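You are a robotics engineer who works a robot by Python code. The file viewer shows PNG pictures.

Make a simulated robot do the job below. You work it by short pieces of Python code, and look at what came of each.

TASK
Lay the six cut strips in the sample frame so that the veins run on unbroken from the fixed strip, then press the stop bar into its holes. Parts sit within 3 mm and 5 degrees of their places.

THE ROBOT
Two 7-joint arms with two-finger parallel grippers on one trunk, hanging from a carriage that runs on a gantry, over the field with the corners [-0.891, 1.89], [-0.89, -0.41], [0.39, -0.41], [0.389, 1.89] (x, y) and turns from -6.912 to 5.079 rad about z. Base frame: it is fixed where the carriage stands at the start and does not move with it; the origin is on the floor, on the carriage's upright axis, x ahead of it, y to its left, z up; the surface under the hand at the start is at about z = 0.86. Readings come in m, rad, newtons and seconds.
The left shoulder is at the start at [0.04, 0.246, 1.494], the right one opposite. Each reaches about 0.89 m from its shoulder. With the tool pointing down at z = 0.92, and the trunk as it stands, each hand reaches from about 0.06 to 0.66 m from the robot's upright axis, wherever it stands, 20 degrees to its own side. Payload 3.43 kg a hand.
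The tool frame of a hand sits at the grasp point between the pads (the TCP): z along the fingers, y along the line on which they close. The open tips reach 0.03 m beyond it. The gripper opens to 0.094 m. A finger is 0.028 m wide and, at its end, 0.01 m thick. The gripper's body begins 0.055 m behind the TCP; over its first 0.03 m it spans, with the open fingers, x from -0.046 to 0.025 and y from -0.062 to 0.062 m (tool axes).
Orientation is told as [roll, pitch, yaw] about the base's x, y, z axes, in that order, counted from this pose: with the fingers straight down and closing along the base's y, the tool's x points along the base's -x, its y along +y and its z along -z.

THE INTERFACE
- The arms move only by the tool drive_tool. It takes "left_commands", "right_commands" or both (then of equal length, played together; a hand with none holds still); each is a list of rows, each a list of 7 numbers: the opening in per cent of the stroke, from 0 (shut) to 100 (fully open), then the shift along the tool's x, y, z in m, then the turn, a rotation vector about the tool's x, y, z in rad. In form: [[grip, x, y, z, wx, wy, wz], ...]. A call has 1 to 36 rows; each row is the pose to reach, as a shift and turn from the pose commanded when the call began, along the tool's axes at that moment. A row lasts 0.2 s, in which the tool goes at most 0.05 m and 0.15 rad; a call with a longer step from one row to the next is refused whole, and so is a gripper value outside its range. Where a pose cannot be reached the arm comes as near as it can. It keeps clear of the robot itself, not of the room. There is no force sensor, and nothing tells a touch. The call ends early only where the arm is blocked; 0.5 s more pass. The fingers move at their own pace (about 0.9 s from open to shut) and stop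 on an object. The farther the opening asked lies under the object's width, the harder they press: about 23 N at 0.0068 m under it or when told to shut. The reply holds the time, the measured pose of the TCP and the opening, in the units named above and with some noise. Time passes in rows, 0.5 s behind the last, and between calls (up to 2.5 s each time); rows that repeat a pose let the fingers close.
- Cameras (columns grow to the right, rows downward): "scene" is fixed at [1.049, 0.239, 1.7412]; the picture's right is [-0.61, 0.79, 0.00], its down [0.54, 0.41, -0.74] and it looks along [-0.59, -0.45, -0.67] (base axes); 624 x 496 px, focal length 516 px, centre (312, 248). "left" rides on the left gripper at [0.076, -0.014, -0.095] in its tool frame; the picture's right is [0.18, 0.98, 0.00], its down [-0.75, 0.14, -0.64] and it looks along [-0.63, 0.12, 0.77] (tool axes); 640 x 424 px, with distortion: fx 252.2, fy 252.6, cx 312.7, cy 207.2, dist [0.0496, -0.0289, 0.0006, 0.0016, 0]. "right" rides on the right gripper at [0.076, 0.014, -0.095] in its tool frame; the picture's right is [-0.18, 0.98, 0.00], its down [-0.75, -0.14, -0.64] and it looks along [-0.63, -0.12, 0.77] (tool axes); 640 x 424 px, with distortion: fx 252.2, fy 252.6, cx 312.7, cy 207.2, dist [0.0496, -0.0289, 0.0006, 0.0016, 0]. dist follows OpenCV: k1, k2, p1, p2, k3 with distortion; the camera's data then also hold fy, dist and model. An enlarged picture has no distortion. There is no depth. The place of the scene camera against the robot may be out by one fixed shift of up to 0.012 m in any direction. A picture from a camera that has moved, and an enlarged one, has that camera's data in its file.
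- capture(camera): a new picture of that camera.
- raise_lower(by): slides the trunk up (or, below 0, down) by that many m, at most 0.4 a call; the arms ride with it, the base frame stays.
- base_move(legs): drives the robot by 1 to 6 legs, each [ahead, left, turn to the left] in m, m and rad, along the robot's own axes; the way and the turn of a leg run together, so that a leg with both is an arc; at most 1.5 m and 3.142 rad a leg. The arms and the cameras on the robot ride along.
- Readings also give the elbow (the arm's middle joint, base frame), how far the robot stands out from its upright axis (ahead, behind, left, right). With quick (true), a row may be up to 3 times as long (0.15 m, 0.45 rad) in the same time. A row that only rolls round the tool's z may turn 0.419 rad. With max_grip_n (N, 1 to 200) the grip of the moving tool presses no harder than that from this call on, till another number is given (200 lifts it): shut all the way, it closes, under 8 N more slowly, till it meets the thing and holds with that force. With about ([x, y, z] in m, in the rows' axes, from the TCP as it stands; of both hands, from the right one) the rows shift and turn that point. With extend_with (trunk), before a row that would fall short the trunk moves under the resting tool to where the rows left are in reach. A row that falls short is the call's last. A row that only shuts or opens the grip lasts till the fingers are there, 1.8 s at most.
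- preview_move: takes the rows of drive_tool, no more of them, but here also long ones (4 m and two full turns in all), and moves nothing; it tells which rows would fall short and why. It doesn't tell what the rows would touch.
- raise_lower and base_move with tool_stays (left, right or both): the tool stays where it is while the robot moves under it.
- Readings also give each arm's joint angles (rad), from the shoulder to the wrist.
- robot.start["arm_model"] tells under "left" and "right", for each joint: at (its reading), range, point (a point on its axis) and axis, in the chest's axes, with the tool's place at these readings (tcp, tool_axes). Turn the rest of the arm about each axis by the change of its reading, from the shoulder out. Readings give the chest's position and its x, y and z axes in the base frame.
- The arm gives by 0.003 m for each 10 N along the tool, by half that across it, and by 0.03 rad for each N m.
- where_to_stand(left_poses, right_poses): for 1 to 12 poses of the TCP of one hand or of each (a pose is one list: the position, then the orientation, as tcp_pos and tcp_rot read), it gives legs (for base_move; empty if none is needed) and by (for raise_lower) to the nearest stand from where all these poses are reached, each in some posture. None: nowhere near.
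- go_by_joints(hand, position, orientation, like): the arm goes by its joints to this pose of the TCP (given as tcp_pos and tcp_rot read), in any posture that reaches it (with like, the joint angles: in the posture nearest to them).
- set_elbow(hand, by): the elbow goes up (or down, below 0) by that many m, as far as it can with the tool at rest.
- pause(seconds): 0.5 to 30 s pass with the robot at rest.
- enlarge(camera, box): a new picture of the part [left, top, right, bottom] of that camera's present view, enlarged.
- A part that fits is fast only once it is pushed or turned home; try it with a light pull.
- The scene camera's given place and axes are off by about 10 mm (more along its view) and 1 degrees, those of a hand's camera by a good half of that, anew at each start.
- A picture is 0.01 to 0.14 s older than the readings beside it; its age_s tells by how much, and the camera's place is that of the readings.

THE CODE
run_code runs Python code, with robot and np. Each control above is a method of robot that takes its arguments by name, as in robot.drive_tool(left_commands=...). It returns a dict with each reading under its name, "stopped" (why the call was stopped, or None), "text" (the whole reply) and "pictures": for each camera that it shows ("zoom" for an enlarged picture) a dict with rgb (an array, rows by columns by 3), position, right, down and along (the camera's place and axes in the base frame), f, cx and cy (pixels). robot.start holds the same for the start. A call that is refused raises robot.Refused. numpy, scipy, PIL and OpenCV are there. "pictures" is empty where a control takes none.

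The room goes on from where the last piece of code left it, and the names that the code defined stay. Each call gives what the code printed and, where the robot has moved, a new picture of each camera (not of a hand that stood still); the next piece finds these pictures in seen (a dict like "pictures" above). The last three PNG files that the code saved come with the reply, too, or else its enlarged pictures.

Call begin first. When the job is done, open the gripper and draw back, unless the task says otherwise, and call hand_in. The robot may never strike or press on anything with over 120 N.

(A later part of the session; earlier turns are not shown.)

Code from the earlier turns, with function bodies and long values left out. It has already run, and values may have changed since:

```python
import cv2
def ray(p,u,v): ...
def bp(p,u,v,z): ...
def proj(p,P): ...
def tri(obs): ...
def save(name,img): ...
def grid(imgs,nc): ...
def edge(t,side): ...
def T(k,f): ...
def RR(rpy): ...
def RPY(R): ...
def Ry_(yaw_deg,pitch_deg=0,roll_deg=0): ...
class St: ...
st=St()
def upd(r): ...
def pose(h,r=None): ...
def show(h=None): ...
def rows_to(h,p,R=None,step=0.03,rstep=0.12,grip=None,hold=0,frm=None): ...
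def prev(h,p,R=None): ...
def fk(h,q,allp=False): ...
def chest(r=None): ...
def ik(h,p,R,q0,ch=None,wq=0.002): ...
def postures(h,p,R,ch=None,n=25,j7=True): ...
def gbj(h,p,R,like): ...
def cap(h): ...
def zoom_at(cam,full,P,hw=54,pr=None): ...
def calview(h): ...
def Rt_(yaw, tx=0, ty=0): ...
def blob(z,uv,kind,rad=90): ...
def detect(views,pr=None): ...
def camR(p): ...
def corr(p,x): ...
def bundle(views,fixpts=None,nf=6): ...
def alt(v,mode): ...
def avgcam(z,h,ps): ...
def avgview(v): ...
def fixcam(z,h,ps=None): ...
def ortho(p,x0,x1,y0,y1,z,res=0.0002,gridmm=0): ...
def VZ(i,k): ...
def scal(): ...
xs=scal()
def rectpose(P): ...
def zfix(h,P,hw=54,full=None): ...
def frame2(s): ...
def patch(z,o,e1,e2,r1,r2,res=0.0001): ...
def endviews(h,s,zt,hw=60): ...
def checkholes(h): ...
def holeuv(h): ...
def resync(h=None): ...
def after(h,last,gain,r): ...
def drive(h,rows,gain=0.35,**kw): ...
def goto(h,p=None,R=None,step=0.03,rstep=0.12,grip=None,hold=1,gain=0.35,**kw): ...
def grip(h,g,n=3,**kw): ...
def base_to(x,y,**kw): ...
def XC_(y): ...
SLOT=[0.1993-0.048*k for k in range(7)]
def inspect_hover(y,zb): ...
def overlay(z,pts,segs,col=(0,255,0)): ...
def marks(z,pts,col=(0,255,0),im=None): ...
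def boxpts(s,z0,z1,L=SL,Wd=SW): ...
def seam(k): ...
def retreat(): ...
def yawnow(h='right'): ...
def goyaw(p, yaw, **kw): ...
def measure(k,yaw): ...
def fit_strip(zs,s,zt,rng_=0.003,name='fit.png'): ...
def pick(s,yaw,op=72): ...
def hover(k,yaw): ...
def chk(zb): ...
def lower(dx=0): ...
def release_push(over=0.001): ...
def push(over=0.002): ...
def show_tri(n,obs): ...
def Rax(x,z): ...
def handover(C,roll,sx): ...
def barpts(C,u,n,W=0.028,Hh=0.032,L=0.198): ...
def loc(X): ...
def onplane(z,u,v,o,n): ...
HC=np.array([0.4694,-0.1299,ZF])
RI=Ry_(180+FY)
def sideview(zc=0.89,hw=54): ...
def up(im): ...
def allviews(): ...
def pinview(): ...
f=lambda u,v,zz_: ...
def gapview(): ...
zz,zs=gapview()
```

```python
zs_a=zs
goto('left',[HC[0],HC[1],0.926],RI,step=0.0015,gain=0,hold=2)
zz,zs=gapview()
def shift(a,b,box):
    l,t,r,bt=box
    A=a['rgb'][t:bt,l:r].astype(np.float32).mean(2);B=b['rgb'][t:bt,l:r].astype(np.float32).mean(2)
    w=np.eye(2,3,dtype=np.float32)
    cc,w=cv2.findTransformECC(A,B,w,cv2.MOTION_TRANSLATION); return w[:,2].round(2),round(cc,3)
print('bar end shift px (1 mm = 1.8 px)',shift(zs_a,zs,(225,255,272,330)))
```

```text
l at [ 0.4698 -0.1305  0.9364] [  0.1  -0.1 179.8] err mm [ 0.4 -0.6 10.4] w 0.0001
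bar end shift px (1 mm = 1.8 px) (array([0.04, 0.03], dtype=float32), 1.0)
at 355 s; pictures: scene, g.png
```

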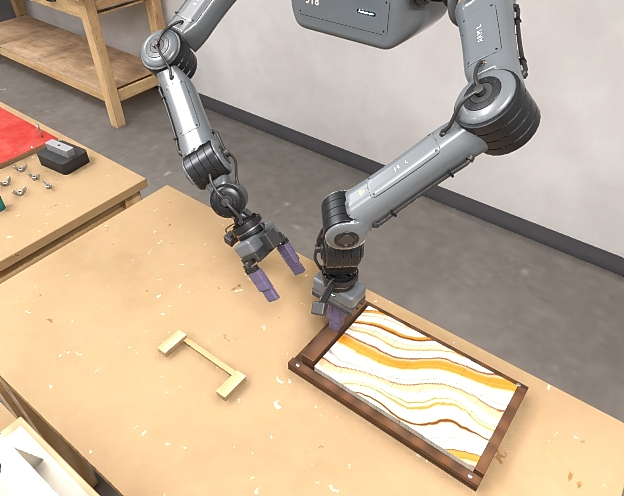

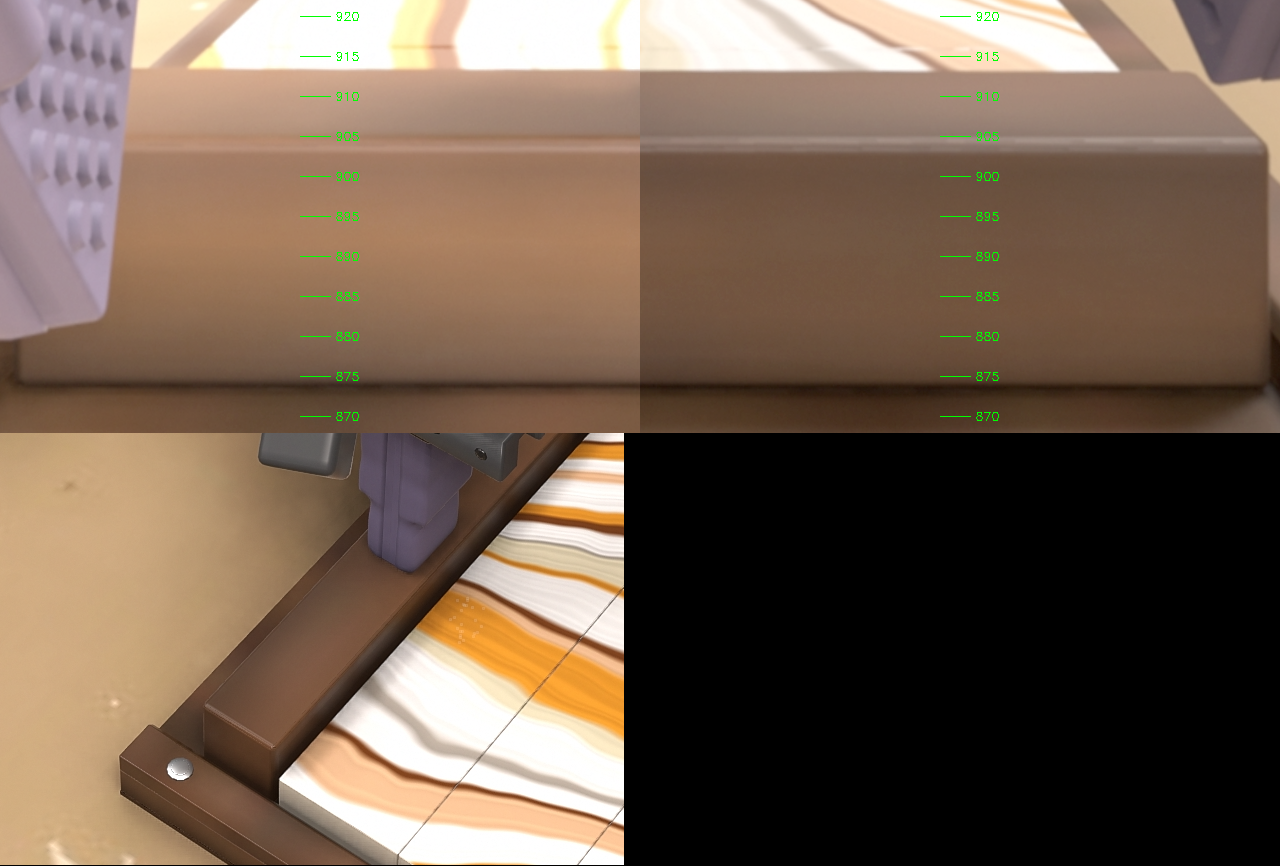

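```python
zs_home=zs
goto('left',[HC[0],HC[1],0.95],RI,step=0.005,gain=0.2)
z_=zfix('scene',np.array([0.53,-0.125,0.89]),52); print('after release',shift(zs_home,z_,(225,255,272,330)))
grip('left',48,3)
goto('left',[HC[0],HC[1]-0.0003,0.928],RI,step=0.006)
grip('left',0,6,max_grip_n=8)
goto('left',st.cmd['left'][0]+[0,0,0.0025],step=0.001,gain=0,hold=3)
z_=zfix('scene',np.array([0.53,-0.125,0.89]),52); print('under pull',shift(zs_home,z_,(225,255,272,330)))
save('g.png',np.hstack([zs_home['rgb'],z_['rgb']]))
```

```text
l at [ 0.4696 -0.1301  0.9508] [  0.1   0.  179.8] err mm [ 0.2 -0.2  0.8] w 0.0001
after release (array([-0.38, -0.17], dtype=float32), 0.962)
grip 0.0449 [0.4698, -0.1301, 0.9507]
l at [ 0.4687 -0.1301  0.9273] [  0.1  -0.1 179.8] err mm [-0.7  0.1 -0.7] w 0.0449
grip 0.0296 [0.4687, -0.1305, 0.9277]
l at [ 0.4688 -0.1305  0.9277] [  0.1  -0.1 179.9] err mm [-0.4 -0.3 -2.6] w 0.0296
under pull (array([-0.12, -0.09], dtype=float32), 0.999)
at 363 s; pictures: scene, left, g.png
```

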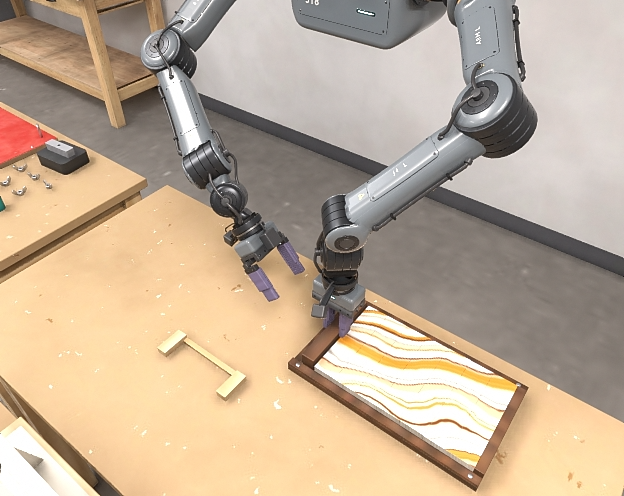

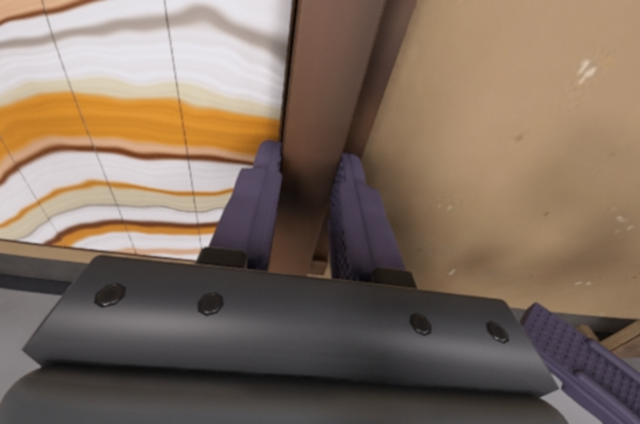

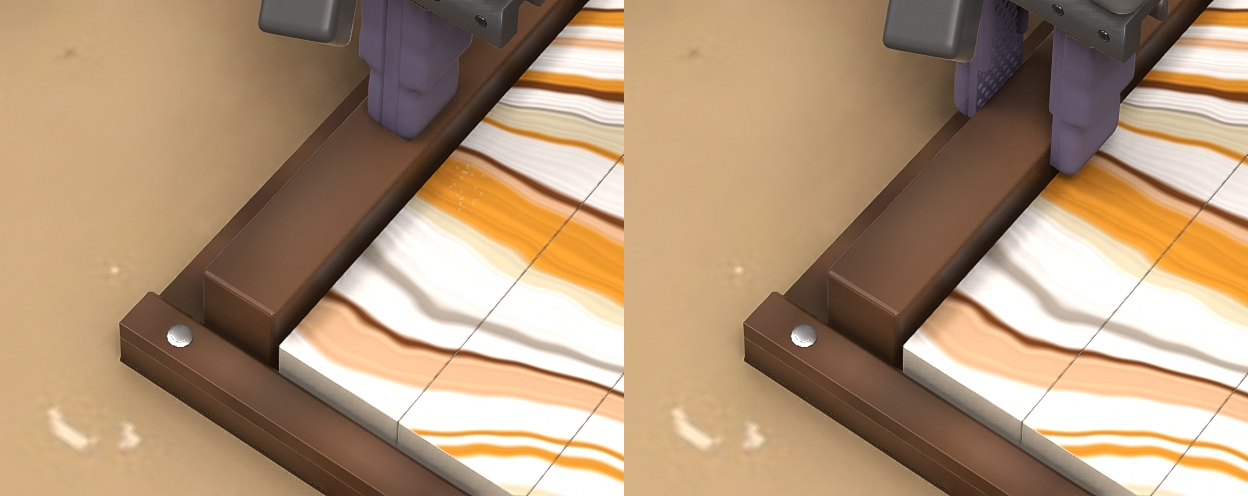

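```python
goto('left',st.cmd['left'][0]+[0,0,-0.0025],step=0.002,gain=0)
grip('left',50,4,max_grip_n=200)
goto('left',st.cmd['left'][0]+[0,0,0.04],step=0.012)
goto('left',[0.42,-0.08,1.14],grip=100,step=0.03)
zz,zs=gapview(); print('bar vs home',shift(zs_home,zs,(225,255,272,330)))
goto('right',[0.42,-0.50,1.12],Ry_(90),step=0.03,rstep=0.1)
base_to(-0.12,-0.30)
zf=corr(robot.enlarge(camera='scene',box=[280,285,540,492])['pictures']['zoom'],xs)
im=ortho(zf,0.34,0.60,-0.18,0.26,0.893,0.00035,20)
for k in range(7):
    j=int(round((SLOT[k]-0.024+0.18)/0.00035)); cv2.line(im,(j,60),(j,82),(0,255,255),1); cv2.line(im,(j,660),(j,682),(0,255,255),1)
save('final.png',im); save('final_raw.png',zf['rgb']); show()
```

```text
l at [ 0.4688 -0.1305  0.9277] [  0.1  -0.2 179.9] err mm [-0.4 -0.3 -0.1] w 0.0296
grip 0.0468 [0.4697, -0.1301, 0.9274]
l at [ 0.4698 -0.1309  0.9681] [ -0.2   0.3 179.9] err mm [ 0.6 -0.7  0.3] w 0.0468
l at [ 0.421  -0.0807  1.1395] [  0.    0.2 179.7] err mm [ 1.  -0.7 -0.5] w 0.0932
bar vs home (array([-0.56, -0.39], dtype=float32), 0.986)
r at [ 0.4183 -0.5006  1.1204] [ 0.1 -0.2 89.8] err mm [-1.7 -0.6  0.4] w 0.0941
chest [-0.1168, -0.302, 1.4983] [-0.1144, -0.3017, -0.004]
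left [ 0.2643 -0.0011  1.1385] [  0.     0.23 179.85] w 0.0932 q [1.677, 1.047, -2.028, 2.108, -1.225, -0.14, -0.546]
right [ 0.2627 -0.42    1.118 ] [ 0.06 -0.23 89.84] w 0.0941 q [1.513, 0.518, -1.88, 1.998, -1.278, -0.183, 1.459]
at 372 s; pictures: scene, right, left, g.png, final.png, final_raw.png
```

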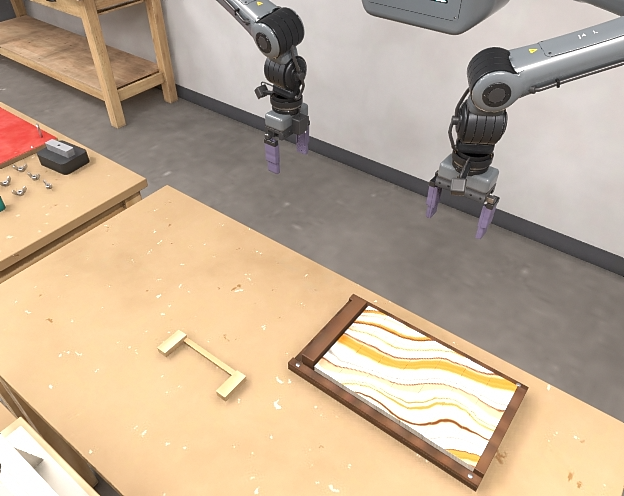

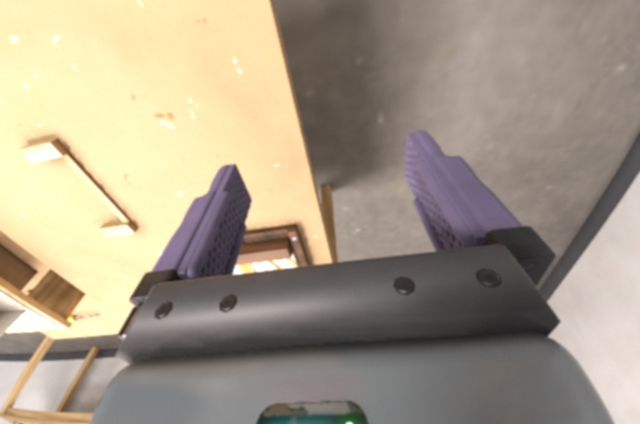

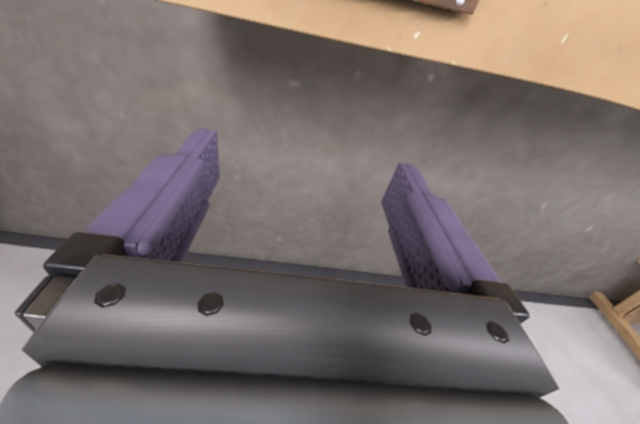

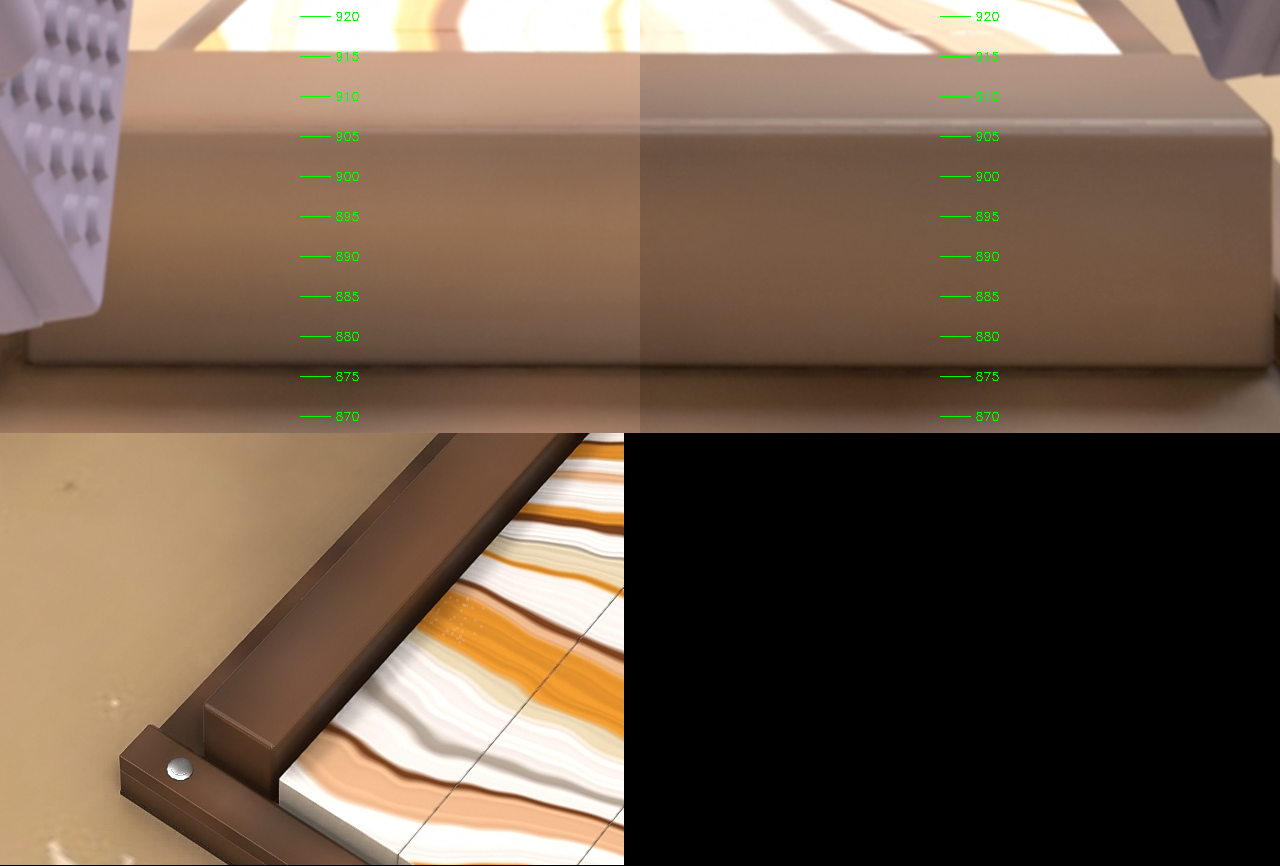

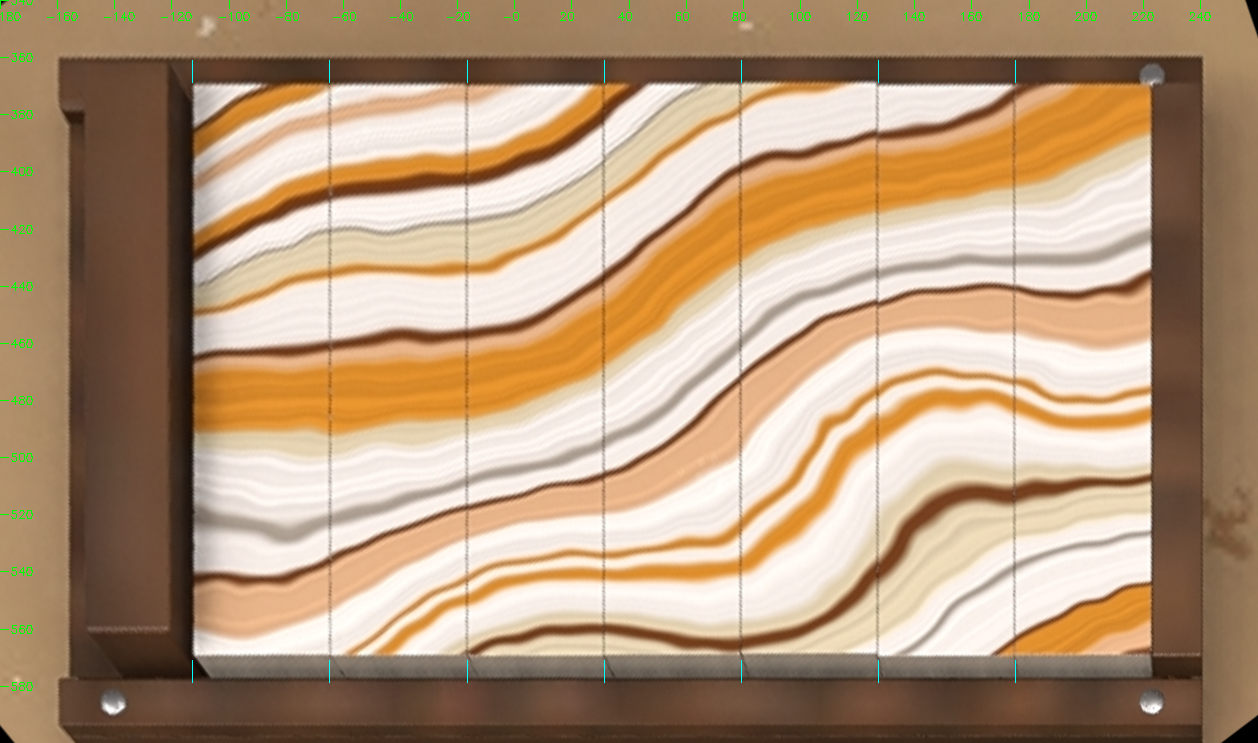

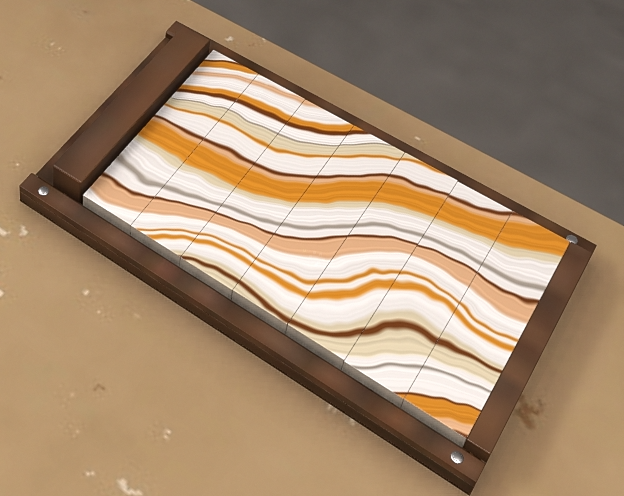

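```python
upd(robot.pause(seconds=5))
z_=zfix('scene',np.array([0.53,-0.125,0.89]),52)
def edge_u(z,v,u0,u1):
    row=z['rgb'][v-1:v+2,u0:u1].astype(float).mean(0).sum(1); g=np.abs(np.gradient(row)); i=np.argmax(g[2:-2])+2
    w=g[i-2:i+3]; return round(u0+i+(w@np.arange(-2,3))/w.sum(),2)
for n,z in (('pressed',zs_home),('now',z_)):
    print(n,[edge_u(z,v,u-7,u+7) for v,u in ((255,221),(240,235),(220,254))])
crop=lambda z: cv2.resize(z['rgb'][250:380,170:330],None,fx=4,fy=4,interpolation=cv2.INTER_CUBIC)
save('g.png',np.hstack([crop(zs_home),crop(z_)]))
```

```text
pressed [np.float64(218.61), np.float64(232.82), np.float64(250.03)]
now [np.float64(218.71), np.float64(232.88), np.float64(249.09)]
at 377 s; pictures: scene, g.png
```

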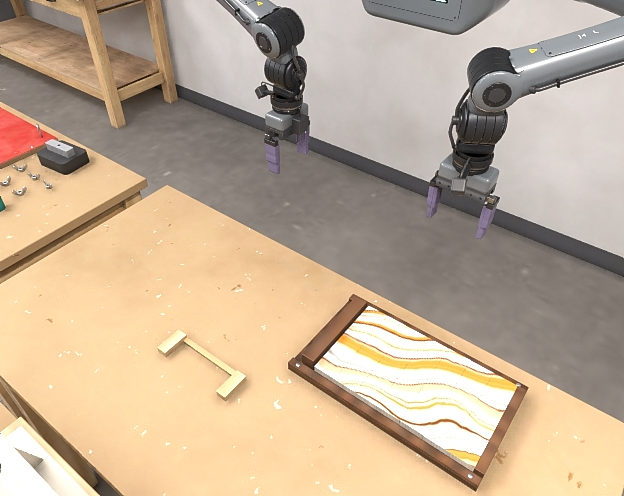

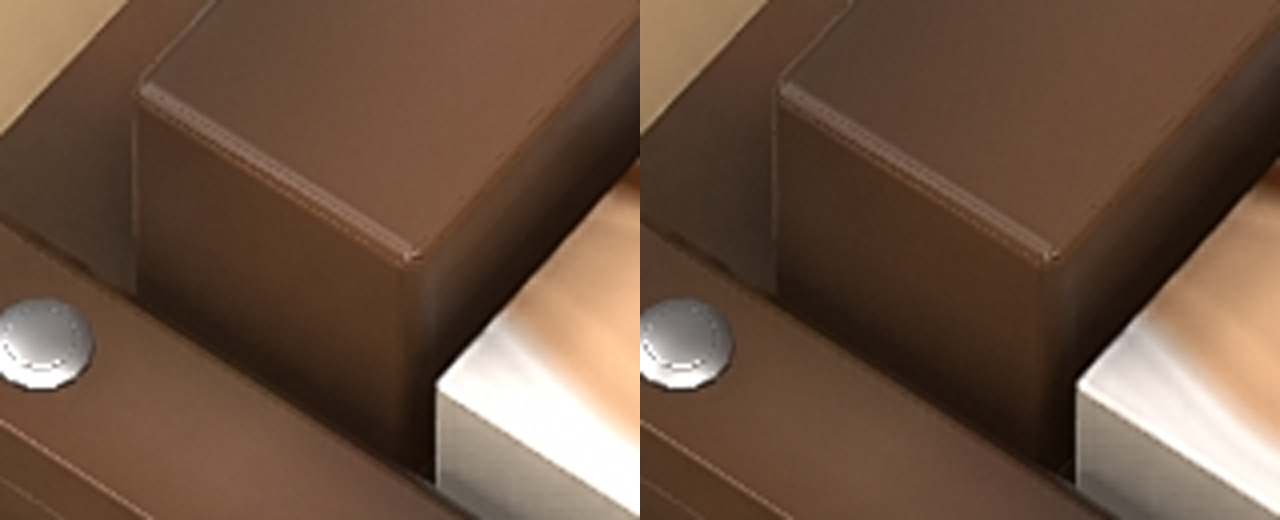

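Request:
hand_in()

```text
Handed in.
```

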